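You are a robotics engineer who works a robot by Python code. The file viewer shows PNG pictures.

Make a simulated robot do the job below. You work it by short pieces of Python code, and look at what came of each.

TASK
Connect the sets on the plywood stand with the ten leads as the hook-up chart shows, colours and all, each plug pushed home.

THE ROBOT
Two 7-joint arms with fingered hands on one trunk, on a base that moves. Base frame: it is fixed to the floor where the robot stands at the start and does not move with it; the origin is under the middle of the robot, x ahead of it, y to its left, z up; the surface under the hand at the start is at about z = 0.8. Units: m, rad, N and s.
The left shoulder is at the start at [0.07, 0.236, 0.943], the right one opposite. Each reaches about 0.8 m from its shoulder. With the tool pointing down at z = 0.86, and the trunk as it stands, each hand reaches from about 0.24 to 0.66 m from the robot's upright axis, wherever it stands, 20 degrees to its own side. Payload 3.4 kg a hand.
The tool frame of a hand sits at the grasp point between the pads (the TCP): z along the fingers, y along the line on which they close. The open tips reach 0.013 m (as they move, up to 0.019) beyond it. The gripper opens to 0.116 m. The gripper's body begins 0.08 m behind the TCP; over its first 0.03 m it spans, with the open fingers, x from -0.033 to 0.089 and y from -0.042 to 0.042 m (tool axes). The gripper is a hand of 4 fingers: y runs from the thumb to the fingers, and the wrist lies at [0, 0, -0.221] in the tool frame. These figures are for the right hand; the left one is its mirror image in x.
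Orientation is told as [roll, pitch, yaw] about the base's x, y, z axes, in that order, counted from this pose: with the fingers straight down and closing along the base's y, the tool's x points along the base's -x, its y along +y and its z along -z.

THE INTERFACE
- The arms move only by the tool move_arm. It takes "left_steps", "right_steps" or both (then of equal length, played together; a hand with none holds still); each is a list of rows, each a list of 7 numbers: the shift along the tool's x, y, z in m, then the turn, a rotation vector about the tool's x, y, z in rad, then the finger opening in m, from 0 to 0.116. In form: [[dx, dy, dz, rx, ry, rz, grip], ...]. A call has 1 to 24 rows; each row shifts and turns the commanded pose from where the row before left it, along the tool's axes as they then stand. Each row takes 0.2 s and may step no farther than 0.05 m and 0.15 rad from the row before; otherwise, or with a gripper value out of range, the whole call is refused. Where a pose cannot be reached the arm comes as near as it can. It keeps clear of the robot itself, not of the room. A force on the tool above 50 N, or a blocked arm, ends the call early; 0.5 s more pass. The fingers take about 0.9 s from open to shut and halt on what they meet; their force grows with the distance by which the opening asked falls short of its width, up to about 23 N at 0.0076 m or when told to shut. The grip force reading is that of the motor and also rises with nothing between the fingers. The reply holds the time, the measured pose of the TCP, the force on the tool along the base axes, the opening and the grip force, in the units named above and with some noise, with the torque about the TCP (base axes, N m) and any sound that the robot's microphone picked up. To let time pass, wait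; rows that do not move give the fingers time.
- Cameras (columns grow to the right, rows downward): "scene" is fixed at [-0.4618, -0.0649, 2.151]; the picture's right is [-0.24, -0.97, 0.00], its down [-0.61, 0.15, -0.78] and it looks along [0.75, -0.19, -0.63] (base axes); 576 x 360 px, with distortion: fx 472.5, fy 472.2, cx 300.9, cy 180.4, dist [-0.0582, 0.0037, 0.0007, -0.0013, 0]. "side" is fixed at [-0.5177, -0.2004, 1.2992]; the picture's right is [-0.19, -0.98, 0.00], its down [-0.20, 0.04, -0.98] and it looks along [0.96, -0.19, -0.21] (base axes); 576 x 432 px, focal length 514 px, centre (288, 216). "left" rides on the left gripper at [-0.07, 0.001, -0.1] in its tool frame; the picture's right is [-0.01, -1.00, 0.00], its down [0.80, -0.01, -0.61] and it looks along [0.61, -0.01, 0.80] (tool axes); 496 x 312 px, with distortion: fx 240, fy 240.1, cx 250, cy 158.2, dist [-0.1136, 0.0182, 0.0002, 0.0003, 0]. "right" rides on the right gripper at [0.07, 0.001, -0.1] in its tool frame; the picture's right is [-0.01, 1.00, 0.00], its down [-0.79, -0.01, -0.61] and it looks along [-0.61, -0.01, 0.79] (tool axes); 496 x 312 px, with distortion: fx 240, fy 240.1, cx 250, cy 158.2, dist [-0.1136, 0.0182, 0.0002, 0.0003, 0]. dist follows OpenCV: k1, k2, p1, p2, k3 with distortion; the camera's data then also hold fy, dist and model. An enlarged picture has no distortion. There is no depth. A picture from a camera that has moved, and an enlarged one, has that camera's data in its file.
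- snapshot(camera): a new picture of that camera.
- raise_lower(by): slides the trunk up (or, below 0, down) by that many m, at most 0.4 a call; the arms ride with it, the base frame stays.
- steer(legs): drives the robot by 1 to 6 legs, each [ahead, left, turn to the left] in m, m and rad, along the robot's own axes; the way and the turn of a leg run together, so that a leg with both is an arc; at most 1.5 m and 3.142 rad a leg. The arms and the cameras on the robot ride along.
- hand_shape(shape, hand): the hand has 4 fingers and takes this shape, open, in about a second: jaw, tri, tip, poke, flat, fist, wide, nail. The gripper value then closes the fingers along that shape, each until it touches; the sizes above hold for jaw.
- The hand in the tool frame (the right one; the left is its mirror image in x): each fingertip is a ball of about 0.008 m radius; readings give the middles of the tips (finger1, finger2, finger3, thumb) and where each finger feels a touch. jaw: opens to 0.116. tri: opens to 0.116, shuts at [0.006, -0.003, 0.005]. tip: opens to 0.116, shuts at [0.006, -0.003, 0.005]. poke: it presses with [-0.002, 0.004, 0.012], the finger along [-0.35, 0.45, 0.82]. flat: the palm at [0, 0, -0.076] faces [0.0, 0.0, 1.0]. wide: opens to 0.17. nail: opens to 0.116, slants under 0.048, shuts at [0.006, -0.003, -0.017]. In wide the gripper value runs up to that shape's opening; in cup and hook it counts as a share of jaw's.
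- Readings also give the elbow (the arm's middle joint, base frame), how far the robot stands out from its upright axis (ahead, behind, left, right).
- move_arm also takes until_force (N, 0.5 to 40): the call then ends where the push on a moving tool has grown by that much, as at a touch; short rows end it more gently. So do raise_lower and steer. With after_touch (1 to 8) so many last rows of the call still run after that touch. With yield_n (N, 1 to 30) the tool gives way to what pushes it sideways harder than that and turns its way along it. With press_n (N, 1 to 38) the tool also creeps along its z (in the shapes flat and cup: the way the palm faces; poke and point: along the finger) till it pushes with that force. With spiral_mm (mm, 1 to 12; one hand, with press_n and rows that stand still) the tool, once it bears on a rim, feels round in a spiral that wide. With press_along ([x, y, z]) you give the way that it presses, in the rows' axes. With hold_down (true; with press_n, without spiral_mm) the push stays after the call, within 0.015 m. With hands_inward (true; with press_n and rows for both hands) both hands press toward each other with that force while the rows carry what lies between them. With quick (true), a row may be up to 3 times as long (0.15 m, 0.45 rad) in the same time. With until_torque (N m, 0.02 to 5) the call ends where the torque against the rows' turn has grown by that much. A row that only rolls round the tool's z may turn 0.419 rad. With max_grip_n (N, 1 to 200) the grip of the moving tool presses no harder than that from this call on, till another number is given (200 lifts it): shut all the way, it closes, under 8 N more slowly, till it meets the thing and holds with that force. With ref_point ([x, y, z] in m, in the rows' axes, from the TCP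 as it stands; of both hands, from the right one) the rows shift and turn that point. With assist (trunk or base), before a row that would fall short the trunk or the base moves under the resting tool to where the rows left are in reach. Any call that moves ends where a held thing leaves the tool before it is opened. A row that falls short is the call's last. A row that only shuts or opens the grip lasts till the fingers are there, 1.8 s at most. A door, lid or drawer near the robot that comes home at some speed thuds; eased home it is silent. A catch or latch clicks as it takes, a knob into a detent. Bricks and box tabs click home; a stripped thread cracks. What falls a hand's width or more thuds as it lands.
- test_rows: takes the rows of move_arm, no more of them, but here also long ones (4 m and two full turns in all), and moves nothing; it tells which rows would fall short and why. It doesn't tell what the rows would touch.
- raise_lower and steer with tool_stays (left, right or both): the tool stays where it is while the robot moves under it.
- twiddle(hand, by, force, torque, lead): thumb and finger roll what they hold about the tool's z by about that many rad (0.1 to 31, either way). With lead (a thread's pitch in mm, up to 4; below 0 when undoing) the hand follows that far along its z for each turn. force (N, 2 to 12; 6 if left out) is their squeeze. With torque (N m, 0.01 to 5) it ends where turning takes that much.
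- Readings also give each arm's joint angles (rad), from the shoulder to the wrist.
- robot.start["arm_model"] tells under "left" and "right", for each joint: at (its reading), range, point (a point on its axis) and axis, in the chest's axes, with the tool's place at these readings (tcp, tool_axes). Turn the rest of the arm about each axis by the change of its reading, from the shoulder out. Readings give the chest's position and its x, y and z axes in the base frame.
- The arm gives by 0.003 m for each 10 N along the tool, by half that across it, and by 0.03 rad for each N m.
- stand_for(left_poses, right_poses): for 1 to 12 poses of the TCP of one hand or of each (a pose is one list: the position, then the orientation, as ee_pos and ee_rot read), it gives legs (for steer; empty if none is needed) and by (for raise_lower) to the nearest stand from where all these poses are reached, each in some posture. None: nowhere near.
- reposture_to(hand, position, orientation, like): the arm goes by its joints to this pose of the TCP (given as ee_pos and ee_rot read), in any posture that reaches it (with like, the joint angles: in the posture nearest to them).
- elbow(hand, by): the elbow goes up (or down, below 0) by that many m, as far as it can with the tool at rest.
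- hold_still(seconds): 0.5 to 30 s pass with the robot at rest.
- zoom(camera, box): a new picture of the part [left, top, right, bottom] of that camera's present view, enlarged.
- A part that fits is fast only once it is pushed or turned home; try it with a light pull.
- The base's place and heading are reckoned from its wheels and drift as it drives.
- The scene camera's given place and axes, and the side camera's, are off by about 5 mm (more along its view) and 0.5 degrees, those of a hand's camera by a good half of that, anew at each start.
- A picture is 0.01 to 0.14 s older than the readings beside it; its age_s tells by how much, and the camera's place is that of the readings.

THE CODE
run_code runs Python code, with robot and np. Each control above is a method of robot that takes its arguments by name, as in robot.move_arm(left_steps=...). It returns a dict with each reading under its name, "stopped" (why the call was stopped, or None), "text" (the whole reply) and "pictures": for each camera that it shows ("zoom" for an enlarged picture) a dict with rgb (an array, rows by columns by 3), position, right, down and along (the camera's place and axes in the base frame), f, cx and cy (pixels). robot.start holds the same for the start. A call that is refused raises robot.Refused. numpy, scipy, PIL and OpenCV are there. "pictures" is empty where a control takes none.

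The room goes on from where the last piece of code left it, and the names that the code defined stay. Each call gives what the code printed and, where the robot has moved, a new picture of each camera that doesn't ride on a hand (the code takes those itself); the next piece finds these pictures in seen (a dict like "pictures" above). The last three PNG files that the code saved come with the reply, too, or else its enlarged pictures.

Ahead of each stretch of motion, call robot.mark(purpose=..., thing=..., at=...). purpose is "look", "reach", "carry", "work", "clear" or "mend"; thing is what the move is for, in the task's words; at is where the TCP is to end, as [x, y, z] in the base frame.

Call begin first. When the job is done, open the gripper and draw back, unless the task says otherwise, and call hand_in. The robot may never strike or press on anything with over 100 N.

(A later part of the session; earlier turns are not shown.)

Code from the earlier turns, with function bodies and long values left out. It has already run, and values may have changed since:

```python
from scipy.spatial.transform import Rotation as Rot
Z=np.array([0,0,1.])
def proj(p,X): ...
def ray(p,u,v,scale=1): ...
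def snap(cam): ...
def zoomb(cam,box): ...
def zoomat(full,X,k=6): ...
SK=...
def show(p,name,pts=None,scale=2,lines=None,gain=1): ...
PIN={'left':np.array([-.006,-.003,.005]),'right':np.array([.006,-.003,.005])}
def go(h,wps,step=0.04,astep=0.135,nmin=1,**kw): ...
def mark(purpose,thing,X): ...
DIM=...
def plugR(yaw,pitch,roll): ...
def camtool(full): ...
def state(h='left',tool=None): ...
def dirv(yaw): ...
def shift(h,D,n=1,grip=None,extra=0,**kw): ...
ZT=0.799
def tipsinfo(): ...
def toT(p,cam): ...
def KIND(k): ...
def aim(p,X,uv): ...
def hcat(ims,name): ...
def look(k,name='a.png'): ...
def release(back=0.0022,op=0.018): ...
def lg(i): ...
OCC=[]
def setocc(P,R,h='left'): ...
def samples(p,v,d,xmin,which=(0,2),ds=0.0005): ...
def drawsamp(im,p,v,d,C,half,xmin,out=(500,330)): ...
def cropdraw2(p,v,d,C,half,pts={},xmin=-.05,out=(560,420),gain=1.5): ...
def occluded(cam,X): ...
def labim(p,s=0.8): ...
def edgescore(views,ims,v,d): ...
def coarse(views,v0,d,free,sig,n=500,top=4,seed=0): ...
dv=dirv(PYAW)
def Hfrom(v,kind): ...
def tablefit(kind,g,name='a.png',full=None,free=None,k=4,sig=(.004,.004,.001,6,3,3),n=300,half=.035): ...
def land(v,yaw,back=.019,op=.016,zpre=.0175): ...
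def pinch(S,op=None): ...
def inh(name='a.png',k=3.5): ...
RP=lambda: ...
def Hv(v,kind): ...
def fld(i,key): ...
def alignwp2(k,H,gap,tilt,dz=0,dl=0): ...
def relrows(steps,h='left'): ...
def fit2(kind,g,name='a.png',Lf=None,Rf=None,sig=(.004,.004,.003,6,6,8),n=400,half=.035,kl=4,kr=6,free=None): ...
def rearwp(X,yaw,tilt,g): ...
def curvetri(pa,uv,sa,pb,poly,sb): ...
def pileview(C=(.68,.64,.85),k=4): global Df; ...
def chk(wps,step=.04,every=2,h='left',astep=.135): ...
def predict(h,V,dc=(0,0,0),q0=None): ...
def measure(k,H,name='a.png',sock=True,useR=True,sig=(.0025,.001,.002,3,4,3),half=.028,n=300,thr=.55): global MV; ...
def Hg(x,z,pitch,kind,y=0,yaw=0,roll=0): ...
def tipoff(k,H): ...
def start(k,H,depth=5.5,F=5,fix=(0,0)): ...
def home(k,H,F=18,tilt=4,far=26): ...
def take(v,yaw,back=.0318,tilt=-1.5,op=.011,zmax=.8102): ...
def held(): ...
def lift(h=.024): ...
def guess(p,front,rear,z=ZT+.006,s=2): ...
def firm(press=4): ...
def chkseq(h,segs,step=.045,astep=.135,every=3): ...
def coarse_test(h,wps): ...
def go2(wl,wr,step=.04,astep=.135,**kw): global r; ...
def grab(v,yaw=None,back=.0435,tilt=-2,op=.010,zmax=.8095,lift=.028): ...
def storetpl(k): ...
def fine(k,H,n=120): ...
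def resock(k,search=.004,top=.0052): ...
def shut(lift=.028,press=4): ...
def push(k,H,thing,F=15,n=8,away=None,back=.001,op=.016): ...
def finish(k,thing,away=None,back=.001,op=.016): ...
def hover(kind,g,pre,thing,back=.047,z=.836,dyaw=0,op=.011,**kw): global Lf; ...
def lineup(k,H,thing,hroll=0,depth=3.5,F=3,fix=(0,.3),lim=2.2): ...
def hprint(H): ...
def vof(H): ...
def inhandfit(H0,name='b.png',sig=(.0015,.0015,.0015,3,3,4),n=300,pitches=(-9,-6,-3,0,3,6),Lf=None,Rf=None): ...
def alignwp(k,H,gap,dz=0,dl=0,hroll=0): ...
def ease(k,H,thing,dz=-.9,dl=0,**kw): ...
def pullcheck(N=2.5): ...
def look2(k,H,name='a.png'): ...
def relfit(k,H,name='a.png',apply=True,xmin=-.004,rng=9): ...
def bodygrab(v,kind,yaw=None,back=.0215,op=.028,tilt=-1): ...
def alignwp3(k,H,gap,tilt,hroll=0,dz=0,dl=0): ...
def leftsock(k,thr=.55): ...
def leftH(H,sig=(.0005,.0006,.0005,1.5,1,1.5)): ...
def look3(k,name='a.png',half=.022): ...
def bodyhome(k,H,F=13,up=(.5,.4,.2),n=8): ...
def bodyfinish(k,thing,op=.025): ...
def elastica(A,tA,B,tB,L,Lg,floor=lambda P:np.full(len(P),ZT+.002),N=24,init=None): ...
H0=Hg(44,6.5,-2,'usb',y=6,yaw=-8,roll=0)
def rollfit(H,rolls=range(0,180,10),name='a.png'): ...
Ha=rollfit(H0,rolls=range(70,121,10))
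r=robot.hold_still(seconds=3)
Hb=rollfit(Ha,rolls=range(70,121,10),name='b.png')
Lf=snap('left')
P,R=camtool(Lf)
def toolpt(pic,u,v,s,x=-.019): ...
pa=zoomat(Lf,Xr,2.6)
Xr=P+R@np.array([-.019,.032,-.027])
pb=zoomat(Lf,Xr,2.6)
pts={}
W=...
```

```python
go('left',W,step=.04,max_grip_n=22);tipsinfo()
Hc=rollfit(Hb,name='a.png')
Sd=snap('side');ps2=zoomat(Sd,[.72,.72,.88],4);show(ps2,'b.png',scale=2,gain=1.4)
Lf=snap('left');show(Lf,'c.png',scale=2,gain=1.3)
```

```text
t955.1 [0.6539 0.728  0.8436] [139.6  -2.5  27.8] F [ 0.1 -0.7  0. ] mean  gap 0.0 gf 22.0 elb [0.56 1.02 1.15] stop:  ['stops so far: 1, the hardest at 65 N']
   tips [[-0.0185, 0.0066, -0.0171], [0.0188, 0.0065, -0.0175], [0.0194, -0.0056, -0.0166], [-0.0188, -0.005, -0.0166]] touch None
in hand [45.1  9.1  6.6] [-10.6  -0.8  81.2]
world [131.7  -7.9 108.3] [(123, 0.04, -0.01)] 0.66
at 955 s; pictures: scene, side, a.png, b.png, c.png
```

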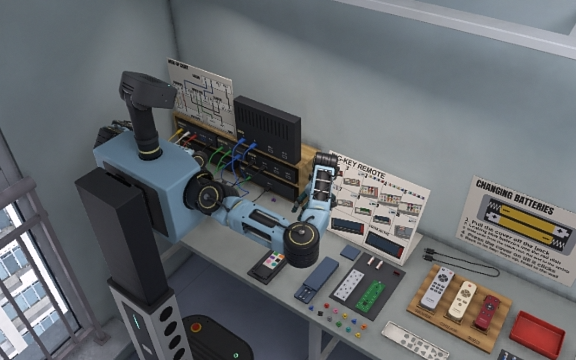

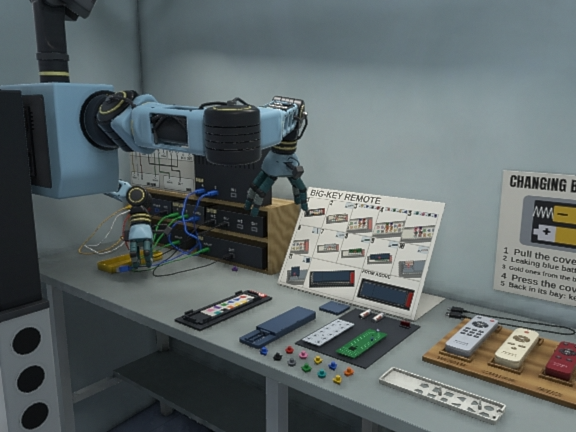

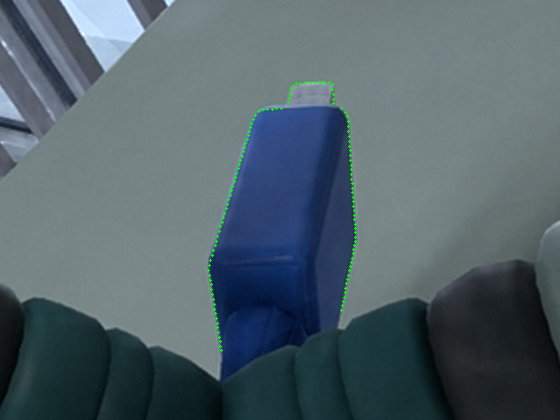

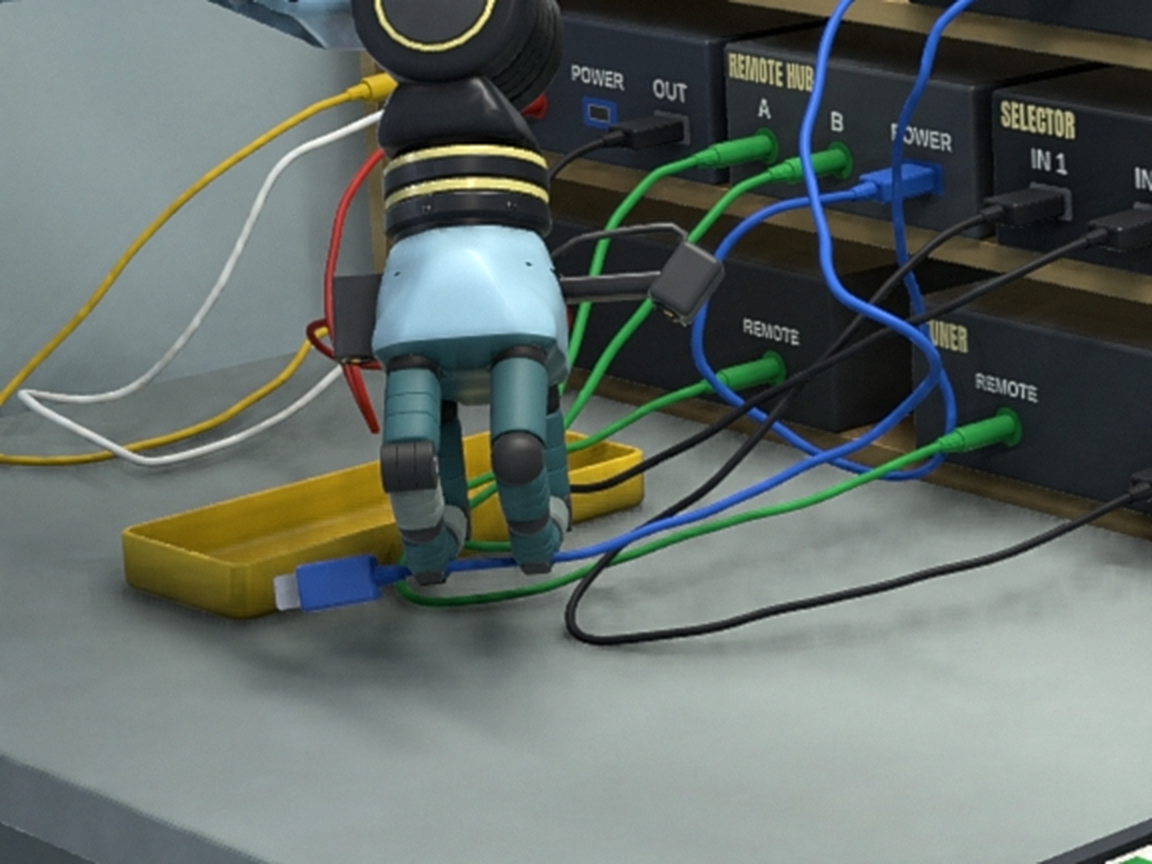

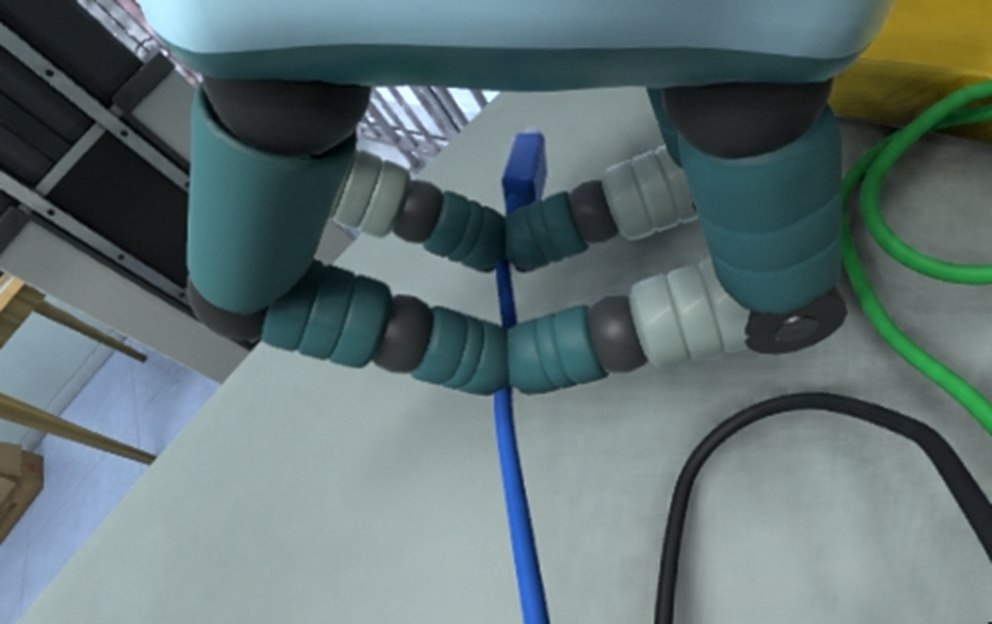

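```python
W=[[0.644,0.716,0.824,140,-3,28,0],[0.644,0.716,0.8165,140,-4,28,0],[0.649,0.722,0.8135,140,-4,26,0],[0.657,0.7315,0.8115,140,-4,16,0]]
go('left',W,step=.006,astep=.06);tipsinfo()
Hd=rollfit(Hc,name='a.png')
Sd=snap('side');ps2=zoomat(Sd,[.66,.73,.82],6);show(ps2,'b.png',scale=2,gain=1.4)
```

```text
t958.0 [0.6581 0.7324 0.8123] [140.1  -4.   16.1] F [ 0.8  0.6 -0.2] mean  gap 0.0 gf 22.1 elb [0.56 1.02 1.14] stop:  ['stops so far: 1, the hardest at 65 N']
   tips [[-0.0185, 0.0066, -0.0171], [0.0188, 0.0065, -0.0175], [0.019, -0.0053, -0.0169], [-0.0188, -0.005, -0.0166]] touch None
in hand [44.5  5.5  0.7] [-5.8  7.2 86.2]
world [133.6   1.5 101.8] [(141, 0.07, 0.01)] 0.67
at 958 s; pictures: scene, side, a.png, b.png
```

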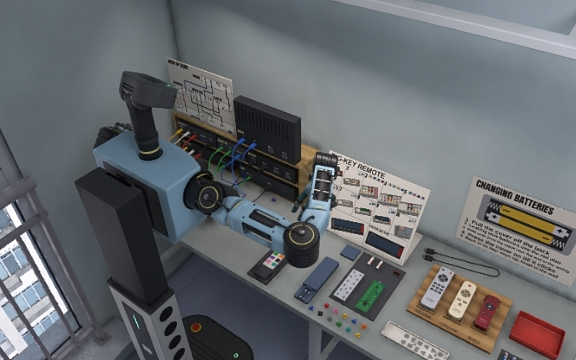

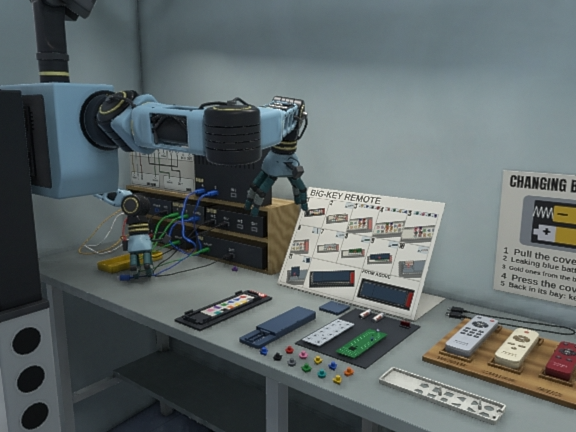

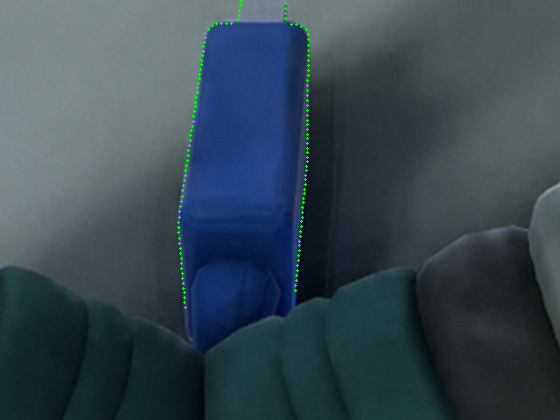

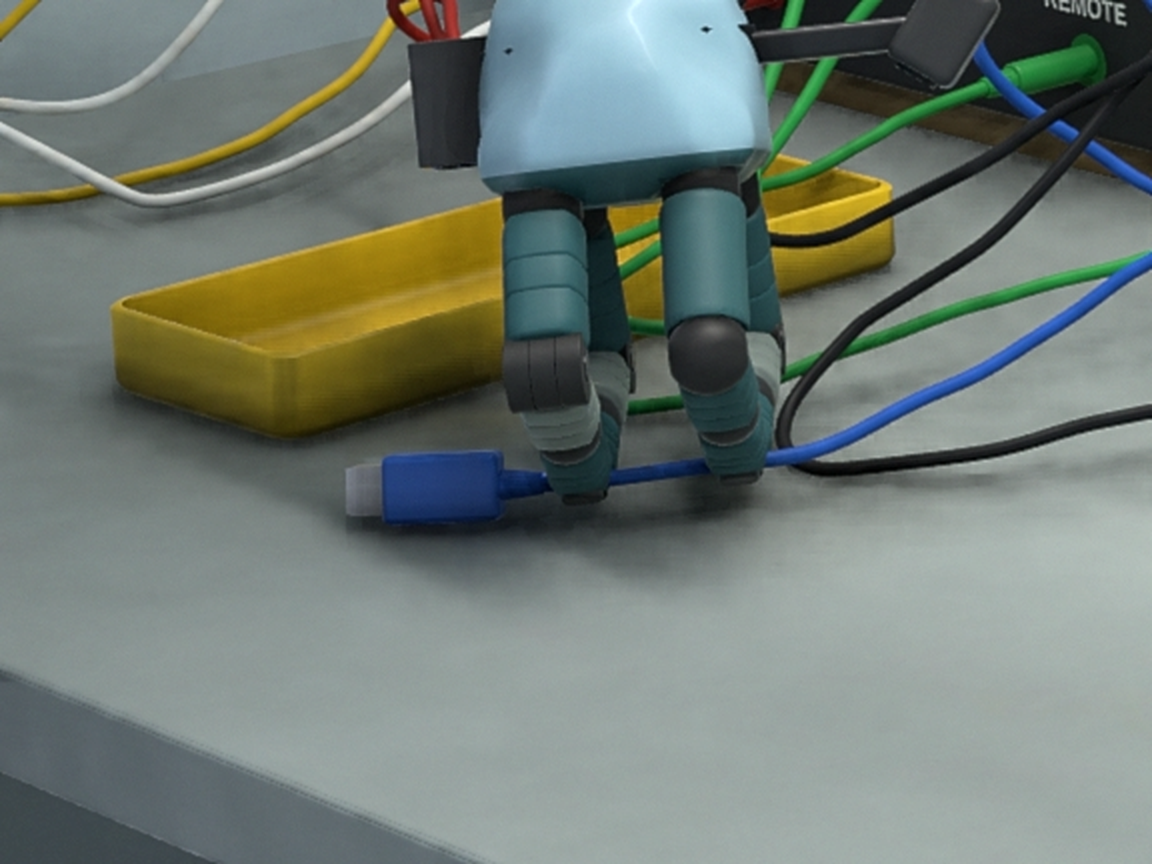

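```python
p,a=state()
go('left',[[p[0],p[1],p[2],140,-3,12,.012],[p[0],p[1],p[2]+.002,139,-2,6,.024],[p[0]-.002,p[1]+.002,p[2]+.016,137,-1,0,.030]],step=.008,astep=.06,nmin=4);tipsinfo()
Lf=snap('left');g=vof(Hd);g=np.array([0.627,0.766,ZT+.008,134,0,92])
u=tablefit('usb',g,name='a.png',full=Lf,free=[0,1,3,5],sig=(.005,.005,.001,8,3,6),n=500)
show(Lf,'b.png',scale=2,gain=1.3)
Sd=snap('side');ps2=zoomat(Sd,[.70,.72,.87],4);show(ps2,'c.png',scale=2,gain=1.4)
```

```text
t959.9 [0.6555 0.7344 0.8307] [137.   -0.9  -0.4] F [ 0.  -0.1 -0.7] mean  gap 0.0298 gf 0.1 elb [0.59 1.   1.14] stop:  ['stops so far: 1, the hardest at 65 N']
   tips [[-0.0198, 0.0234, -0.017], [0.0194, 0.0235, -0.0166], [0.0187, -0.0234, -0.0168], [-0.0184, -0.0228, -0.018]] touch None
on table [  0.6295   0.7564   0.807  137.3261   0.      88.6313] [(43, 0.18, 0.01)] 0.15
at 960 s; pictures: scene, side, a.png, b.png, c.png
```

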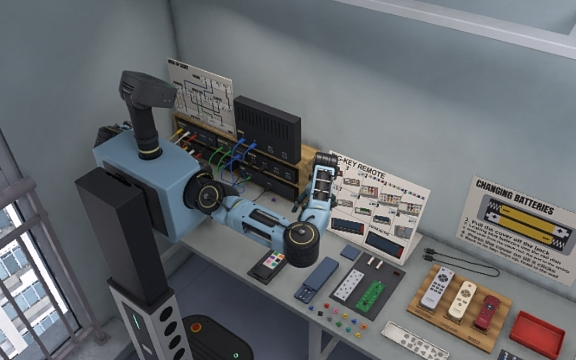

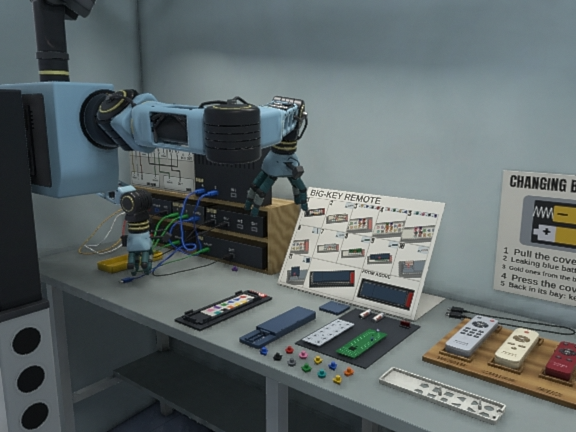

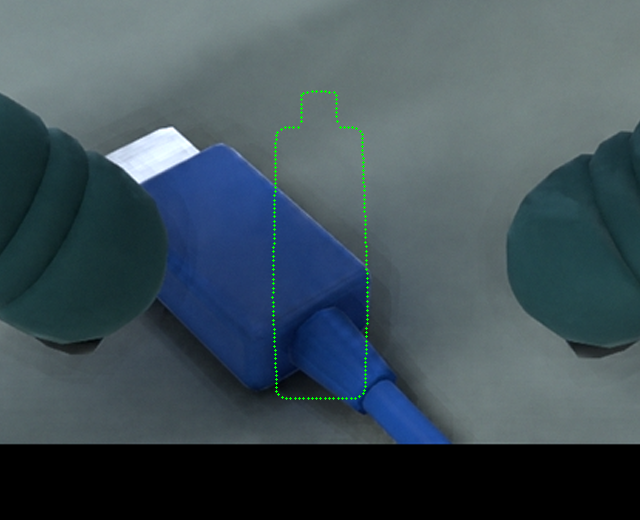

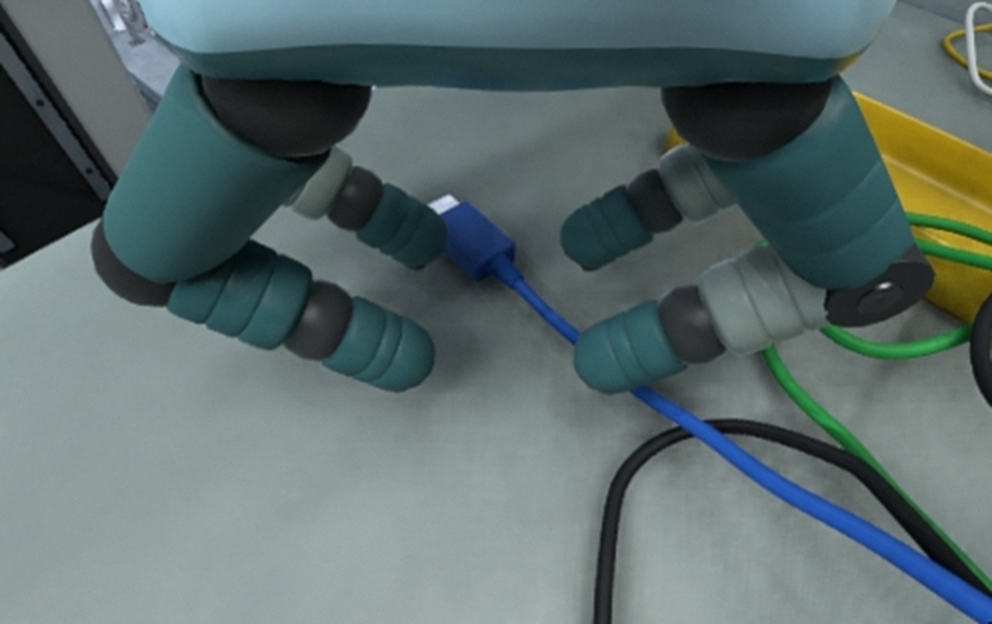

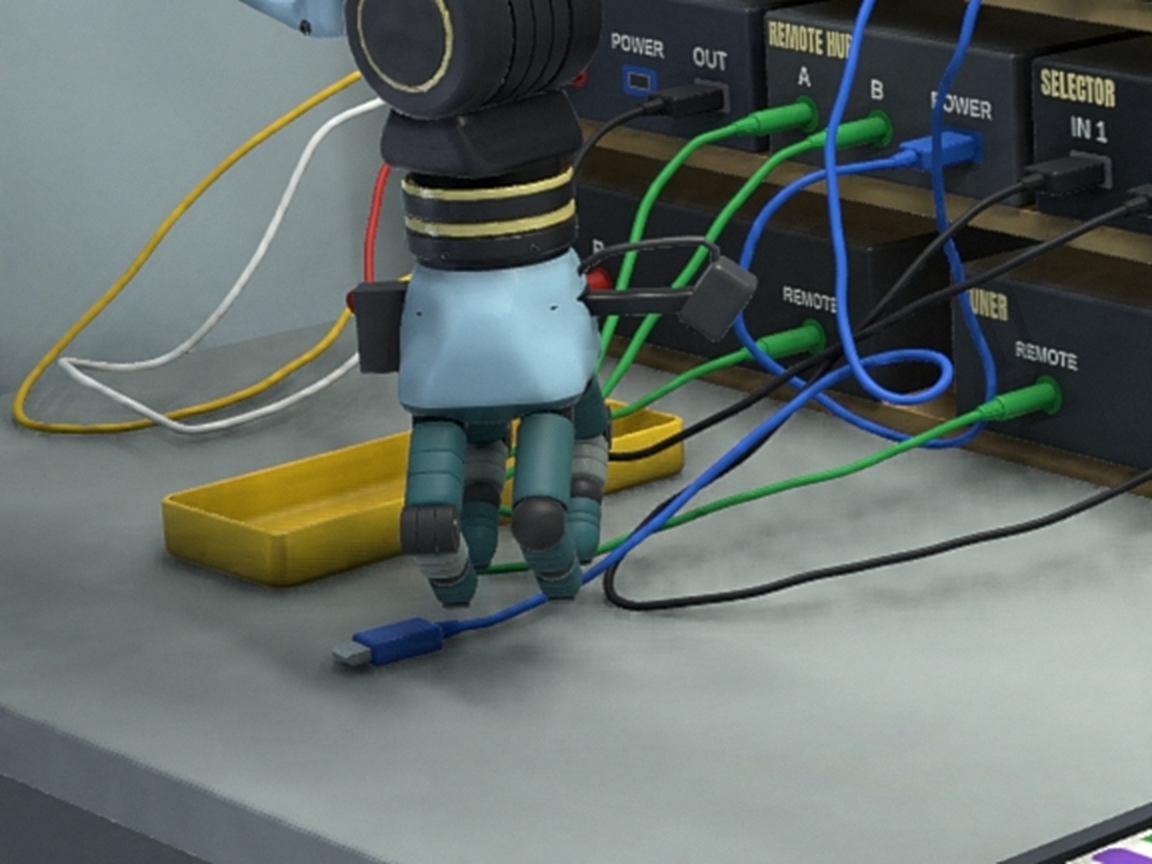

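```python
g=guess(Lf,(450,213),(497,258),z=ZT+.0094,s=2);print(g)
OCC.clear()
u=tablefit('usb',np.array([g[0],g[1],ZT+.0047,g[2],0,0]),name='a.png',full=Lf,free=[0,1,3,4,5],sig=(.004,.004,.001,6,4,8),n=500)
ps3=zoomat(Sd,[.66,.74,.82],6);show(ps3,'b.png',scale=2,gain=1.5)
se=u[:3]-.037*plugR(*u[3:6])[:,0];print('sleeve end',se,proj(Lf,se)*2,proj(ps3,se)*2)
```

```text
[np.float64(0.6199757603376409), np.float64(0.7428149515643034), np.float64(174.95134674355407)]
on table [  0.6176   0.7438   0.8037 176.762    1.6883  -3.1585] [(134, 0.12, -0.09)] 0.68
sleeve end [0.6546 0.7417 0.8026] [518.5394 284.0458] [556.1862 498.6298]
at 960 s; pictures: a.png, b.png
```

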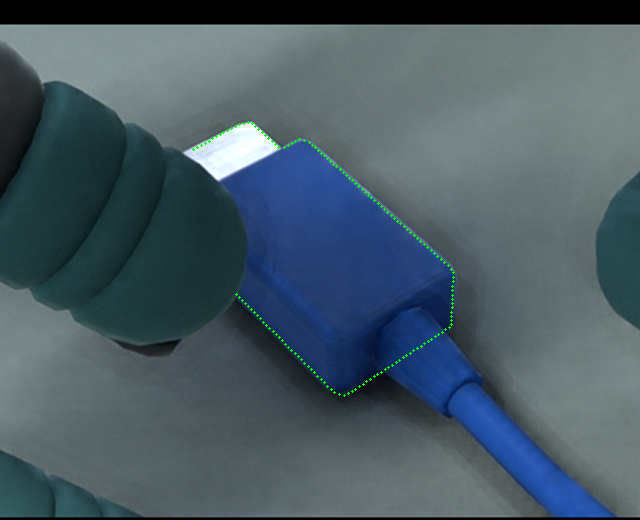

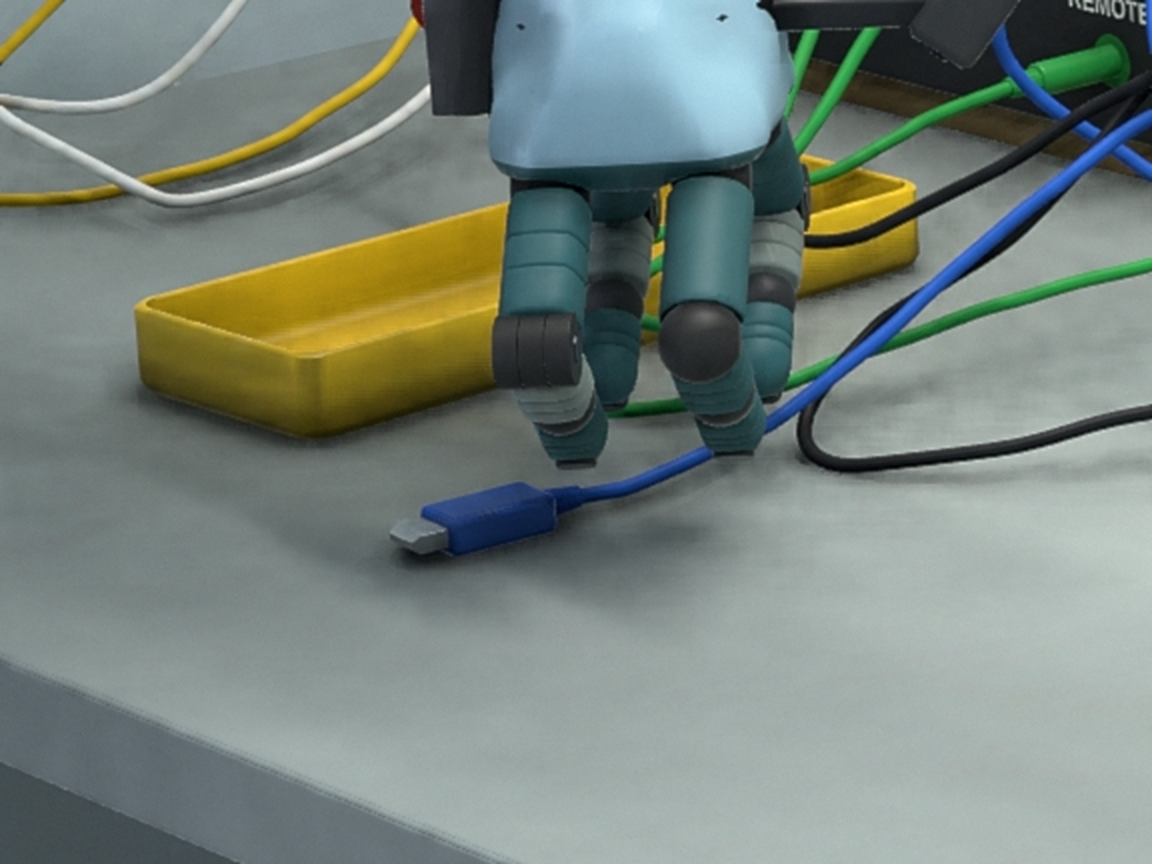

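```python
mark('reach','last blue plug',[0.639,0.743,.807])
S=u[:3]-.0215*dirv(u[3])
go('left',[[0.645,0.741,.830,165,-2,0,.028],[S[0],S[1],.8185,177,-2.5,0,.028]],step=.013,astep=.1);pinch(S);tipsinfo()
Lf=snap('left');P,R=camtool(Lf);p=P+R@PIN['left']
u=tablefit('usb',np.r_[u[:2],p[2]-.003,u[3],0,0],name='b.png',full=Lf,free=[0,1,3,5],sig=(.003,.003,.001,3,3,5),n=200)
d=dirv(state()[1][0]);off=np.array([(u[:3]-p)@d*1000,(u[:3]-p)@np.cross(Z,d)*1000]);print(off)
if 17<off[0]<26.5 and abs(off[1])<3 and p[2]<.8105 and abs(u[5])<15:
    if abs(off[0]-22)>1.2: shift('left',d*(off[0]-22)*.001+Z*.0004,n=1,quiet=True)
    shift('left',[0,0,0],n=1,grip=0,press_n=3,max_grip_n=6,extra=2);tipsinfo()
    firm(press=3)
    mark('carry','last blue plug',SK['cP']-dv*.05)
    shift('left',[0,0,.03],n=4);tipsinfo()
    H0=leftH(Hg(22,1.8,0,'usb',y=-1,yaw=1,roll=0),sig=(.001,.001,.0006,2,1.5,2))
inh('a.png',1.5)
Sd=snap('side');ps2=zoomat(Sd,[.70,.72,.87],4);show(ps2,'c.png',scale=2,gain=1.4)
```

```text
t961.8 [0.6371 0.7428 0.8172] [176.8  -2.3  -0.1] F [-0.9  0.4  0.3] mean  gap 0.0282 gf 0.0 elb [0.56 1.01 1.13] stop:  ['stops so far: 1, the hardest at 65 N']
t963.6 [0.6395 0.7425 0.8066] [176.8  -2.2  -0.1] F [ 0.4 -0.   0.3] mean  gap 0.0285 gf 0.0 elb [0.56 1.01 1.12] stop: stopped in row 6 (left hand): the force on the tool changed by as much as was asked; the c ['stops so far: 1, the hardest at 65 N']
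   tips [[-0.0192, 0.0218, -0.0166], [0.019, 0.0217, -0.0168], [0.0188, -0.0223, -0.0168], [-0.019, -0.0219, -0.0174]] touch [None, None, [0.0229, -0.02, -0.008], None]
on table [  0.6194   0.7435   0.8036 175.757    0.      -0.1292] [(168, 0.16, -0.12)] 0.6
[20.1246  0.1674]
t967.5 [0.6404 0.7419 0.8074] [176.8  -2.2  -0.1] F [ 0.6 -0.9  3.6] mean [0.8 1.2 3.2] gap 0.0004 gf 6.2 elb [0.56 1.01 1.12] stop:  ['stops so far: 1, the hardest at 65 N']
   tips [[-0.0191, 0.0072, -0.0163], [0.0193, 0.0144, -0.0181], [0.0196, -0.0148, -0.0182], [-0.0194, -0.0057, -0.0156]] touch [None, [0.0188, 0.0086, -0.0158], [0.019, -0.0091, -0.0172], None]
t968.4 [0.6407 0.7421 0.8069] [176.8  -2.2  -0.1] F [-0.2  0.4  2.8] mean [-0.   0.4  1.7] gap 0.0002 gf 22.3 elb [0.56 1.01 1.12] stop:  ['stops so far: 1, the hardest at 65 N']
   tips [[-0.0193, 0.0058, -0.0169], [0.0193, 0.0144, -0.0181], [0.0185, -0.0136, -0.018], [-0.0188, -0.0052, -0.0173]] touch [None, [0.0183, 0.0088, -0.0169], [0.019, -0.0076, -0.0189], None]
t969.6 [0.6418 0.7441 0.8358] [176.8  -2.3  -0.1] F [ 0.5  0.2 -0.7] mean  gap 0.0002 gf 21.7 elb [0.56 1.02 1.13] stop:  ['stops so far: 1, the hardest at 65 N']
   tips [[-0.0193, 0.0058, -0.0169], [0.0193, 0.0144, -0.0181], [0.0185, -0.0136, -0.018], [-0.0188, -0.0052, -0.0173]] touch [None, [0.0185, 0.0088, -0.0184], [0.019, -0.0084, -0.0183], None]
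in hand [22.5 -1.   1.4] [ 1.5  2.6 -0.5]
[(114, 0.07, -0.02)] 0.56
at 970 s; pictures: scene, side, b.png, a.png, c.png
```

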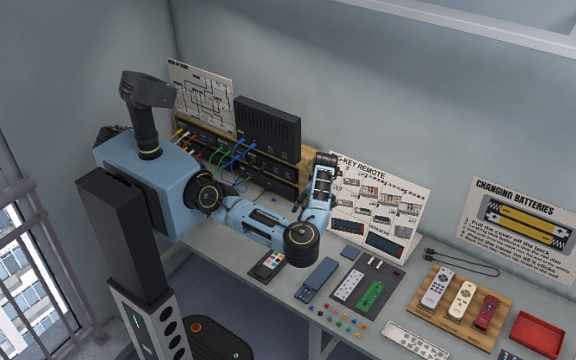

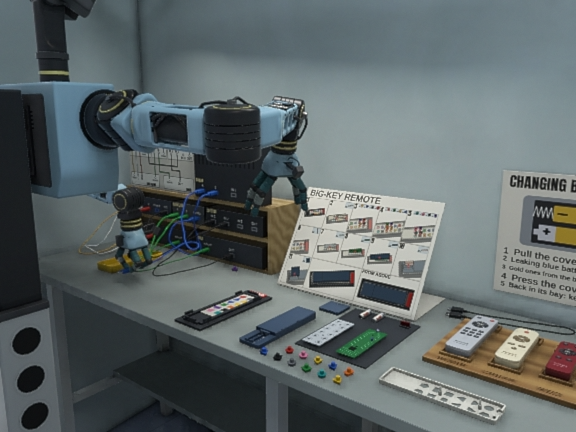

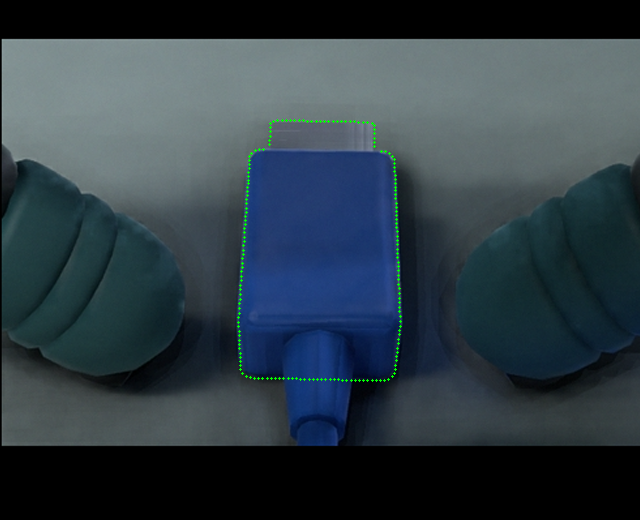

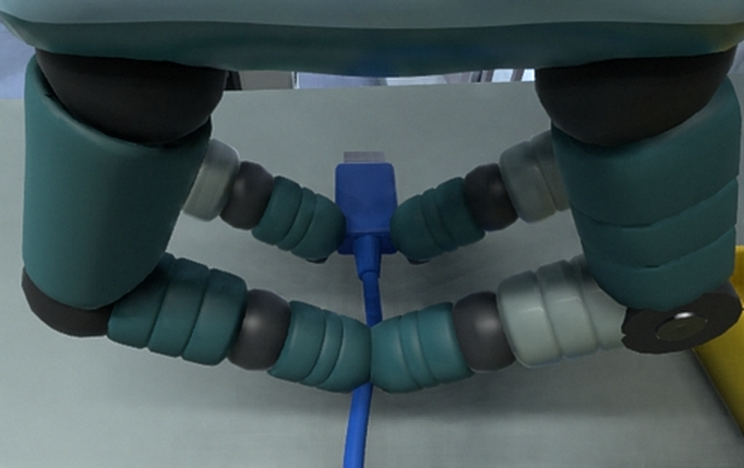

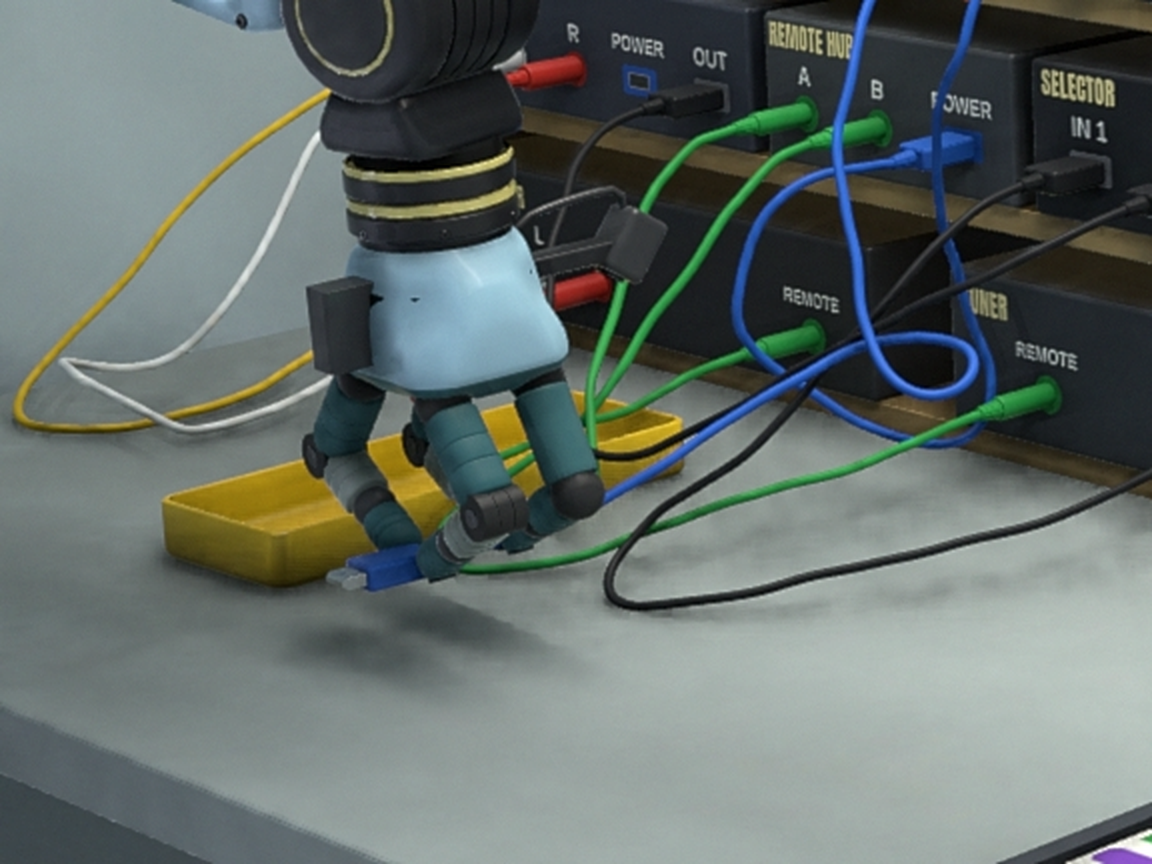

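```python
k='cP';w=alignwp3(k,H0,.028,1.5,0,dz=.003);print(np.round(w,4))
W=[[0.645,0.79,0.905,140,-2,0,0],[0.675,0.885,0.97,78,0,0,0],[0.735,0.965,0.985,25,1,0,0],[0.81,0.984,0.962,3,1.5,0,0],w]
coarse_test('left',W)
go('left',W,step=.04);tipsinfo()
leftsock(k);H=leftH(H0);print(tipoff(k,H))
Lf,Rf=look3(k,'a.png',half=.034)
show(Lf,'b.png',scale=2,gain=1.3)
Sd=snap('side');ps2=zoomat(Sd,[.83,.90,.94],5);show(ps2,'c.png',scale=2,gain=1.4)
```

```text
[ 0.8676  0.9857  0.937  -0.1715  1.5     0.      0.    ]
every row is in reach
left fingertips at the last pose, as now bent (base frame): [[1.283, 0.006, 0.935], [1.302, -0.028, 0.937], [1.322, -0.011, 0.937], [1.291, 0.013, 0.935]]
t976.0 [0.8677 0.9806 0.9357] [ 0.   1.2 -0.4] F [ 0.2 -0.4 -1.3] mean  gap 0.0003 gf 22.4 elb [0.56 1.06 1.22] stop:  ['stops so far: 1, the hardest at 65 N']
   tips [[-0.0193, 0.0058, -0.0169], [0.0193, 0.0144, -0.0181], [0.0185, -0.0136, -0.018], [-0.0188, -0.0052, -0.0173]] touch [None, [0.0182, 0.0093, -0.0176], [0.019, -0.008, -0.0183], None]
socket moved [0.3 0.1 0.5]
in hand [21.2 -0.8  0.4] [ 1.2  1.5 -1.3]
[(113, 0.09, -0.01)] 0.57
(array([29.6008,  5.2818, -1.8491]), np.float64(2.6489947341878604))
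at 976 s; pictures: scene, side, a.png, b.png, c.png
```

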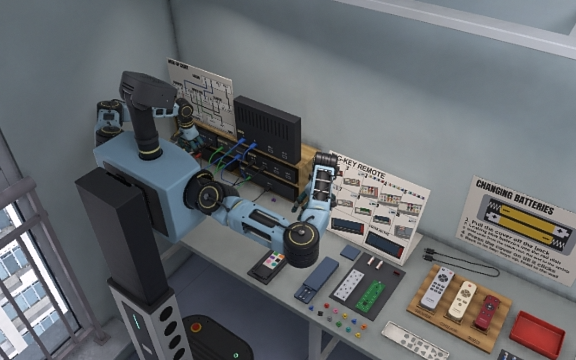

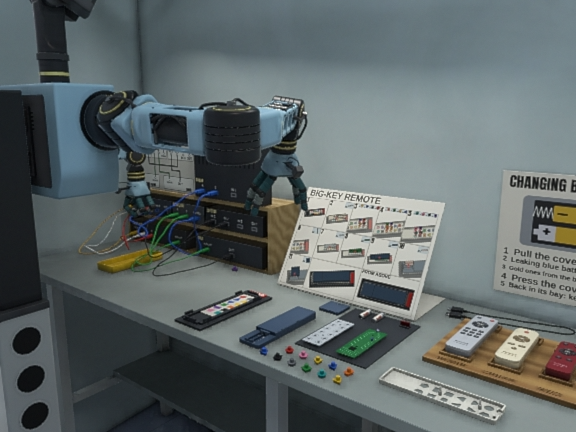

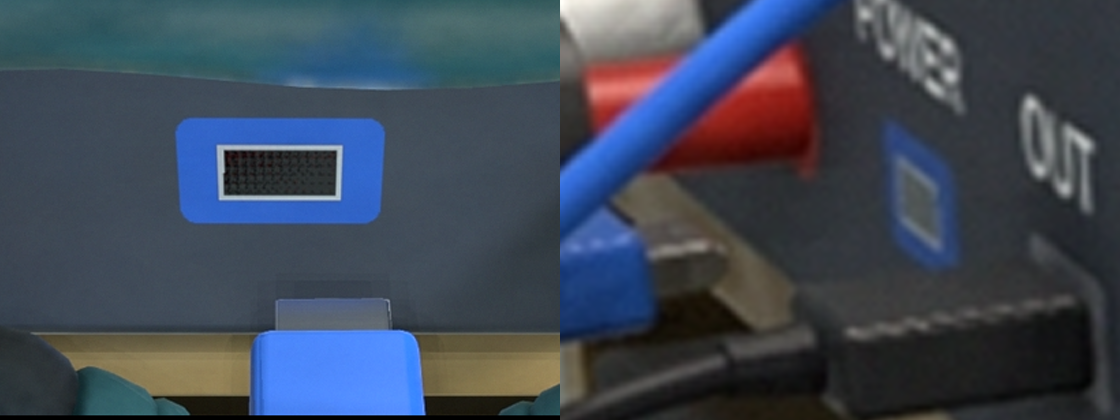

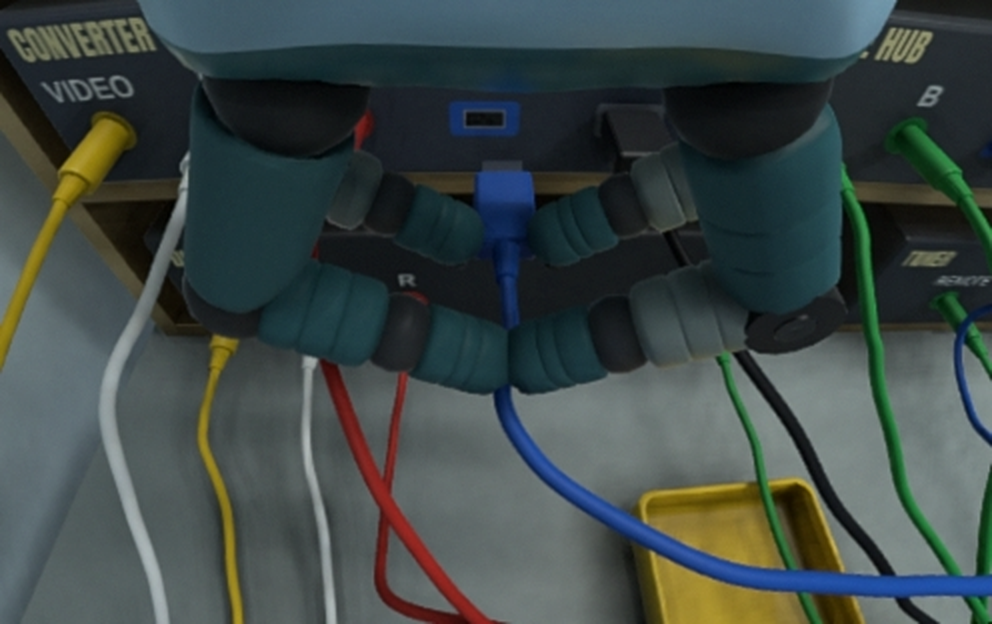

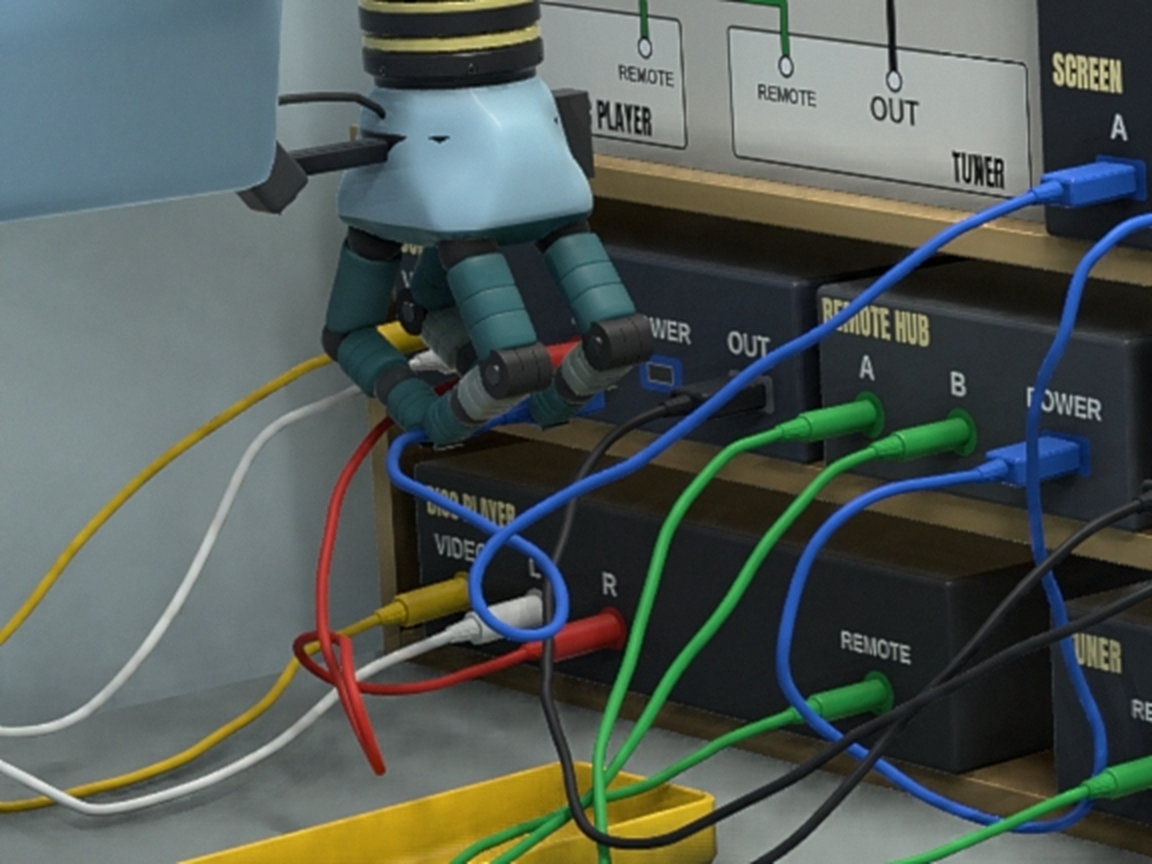

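```python
H['front']=(H['front']+H0['front'])/2
t,dr=relfit(k,H,apply=False,rng=7,name='b.png')
```

```text
right cam: socket off [ 1.  -0.1] 0.73 plug off -2.8 7.0 0.42 -> along left ray 0.3 mm, across 8.0
at 976 s; pictures: b.png
```

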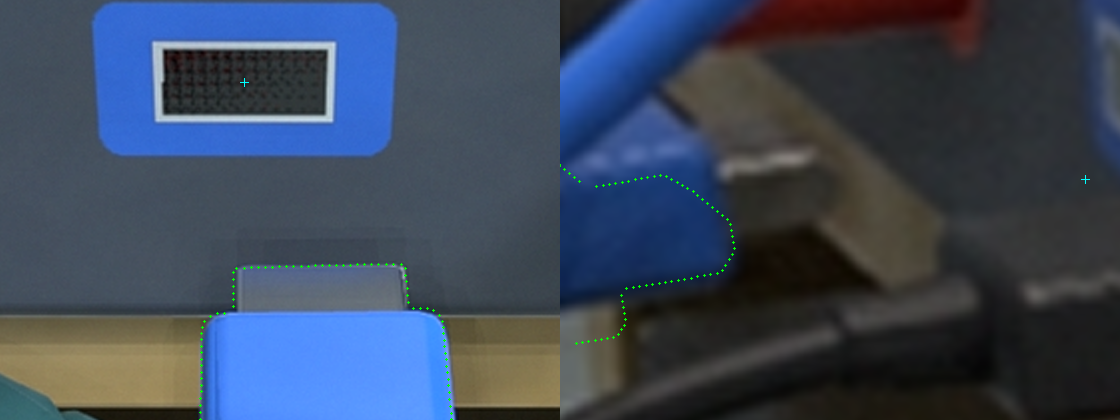

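```python
SK[k]=SK[k]-dr*.0045;storetpl(k)
mark('work','blue lead into converter POWER',SK[k]-dv*.023)
go('left',[alignwp3(k,H,.006,1.5,0.8)],step=.008,astep=.05);tipsinfo()
resock(k);print(tipoff(k,H))
Lf,Rf=look3(k)
Sd=snap('side');ps2=zoomat(Sd,[.90,.98,.95],6);show(ps2,'c.png',scale=2,gain=1.4)
```

```text
t977.2 [0.8885 0.9861 0.9352] [-0.   1.5  0.8] F [-0.9  0.5 -0.9] mean  gap 0.0003 gf 21.3 elb [0.57 1.05 1.22] stop:  ['stops so far: 1, the hardest at 65 N']
   tips [[-0.0193, 0.0058, -0.0169], [0.0193, 0.0144, -0.0181], [0.0185, -0.0136, -0.018], [-0.0188, -0.0052, -0.0173]] touch [None, [0.0174, 0.0095, -0.0183], [0.019, -0.0081, -0.0181], None]
socket re-found, moved [0.1 1.5 0.2] 0.96
(array([4.3378, 1.6883, 1.313 ]), np.float64(3.012566615302568))
at 977 s; pictures: scene, side, a.png, c.png
```

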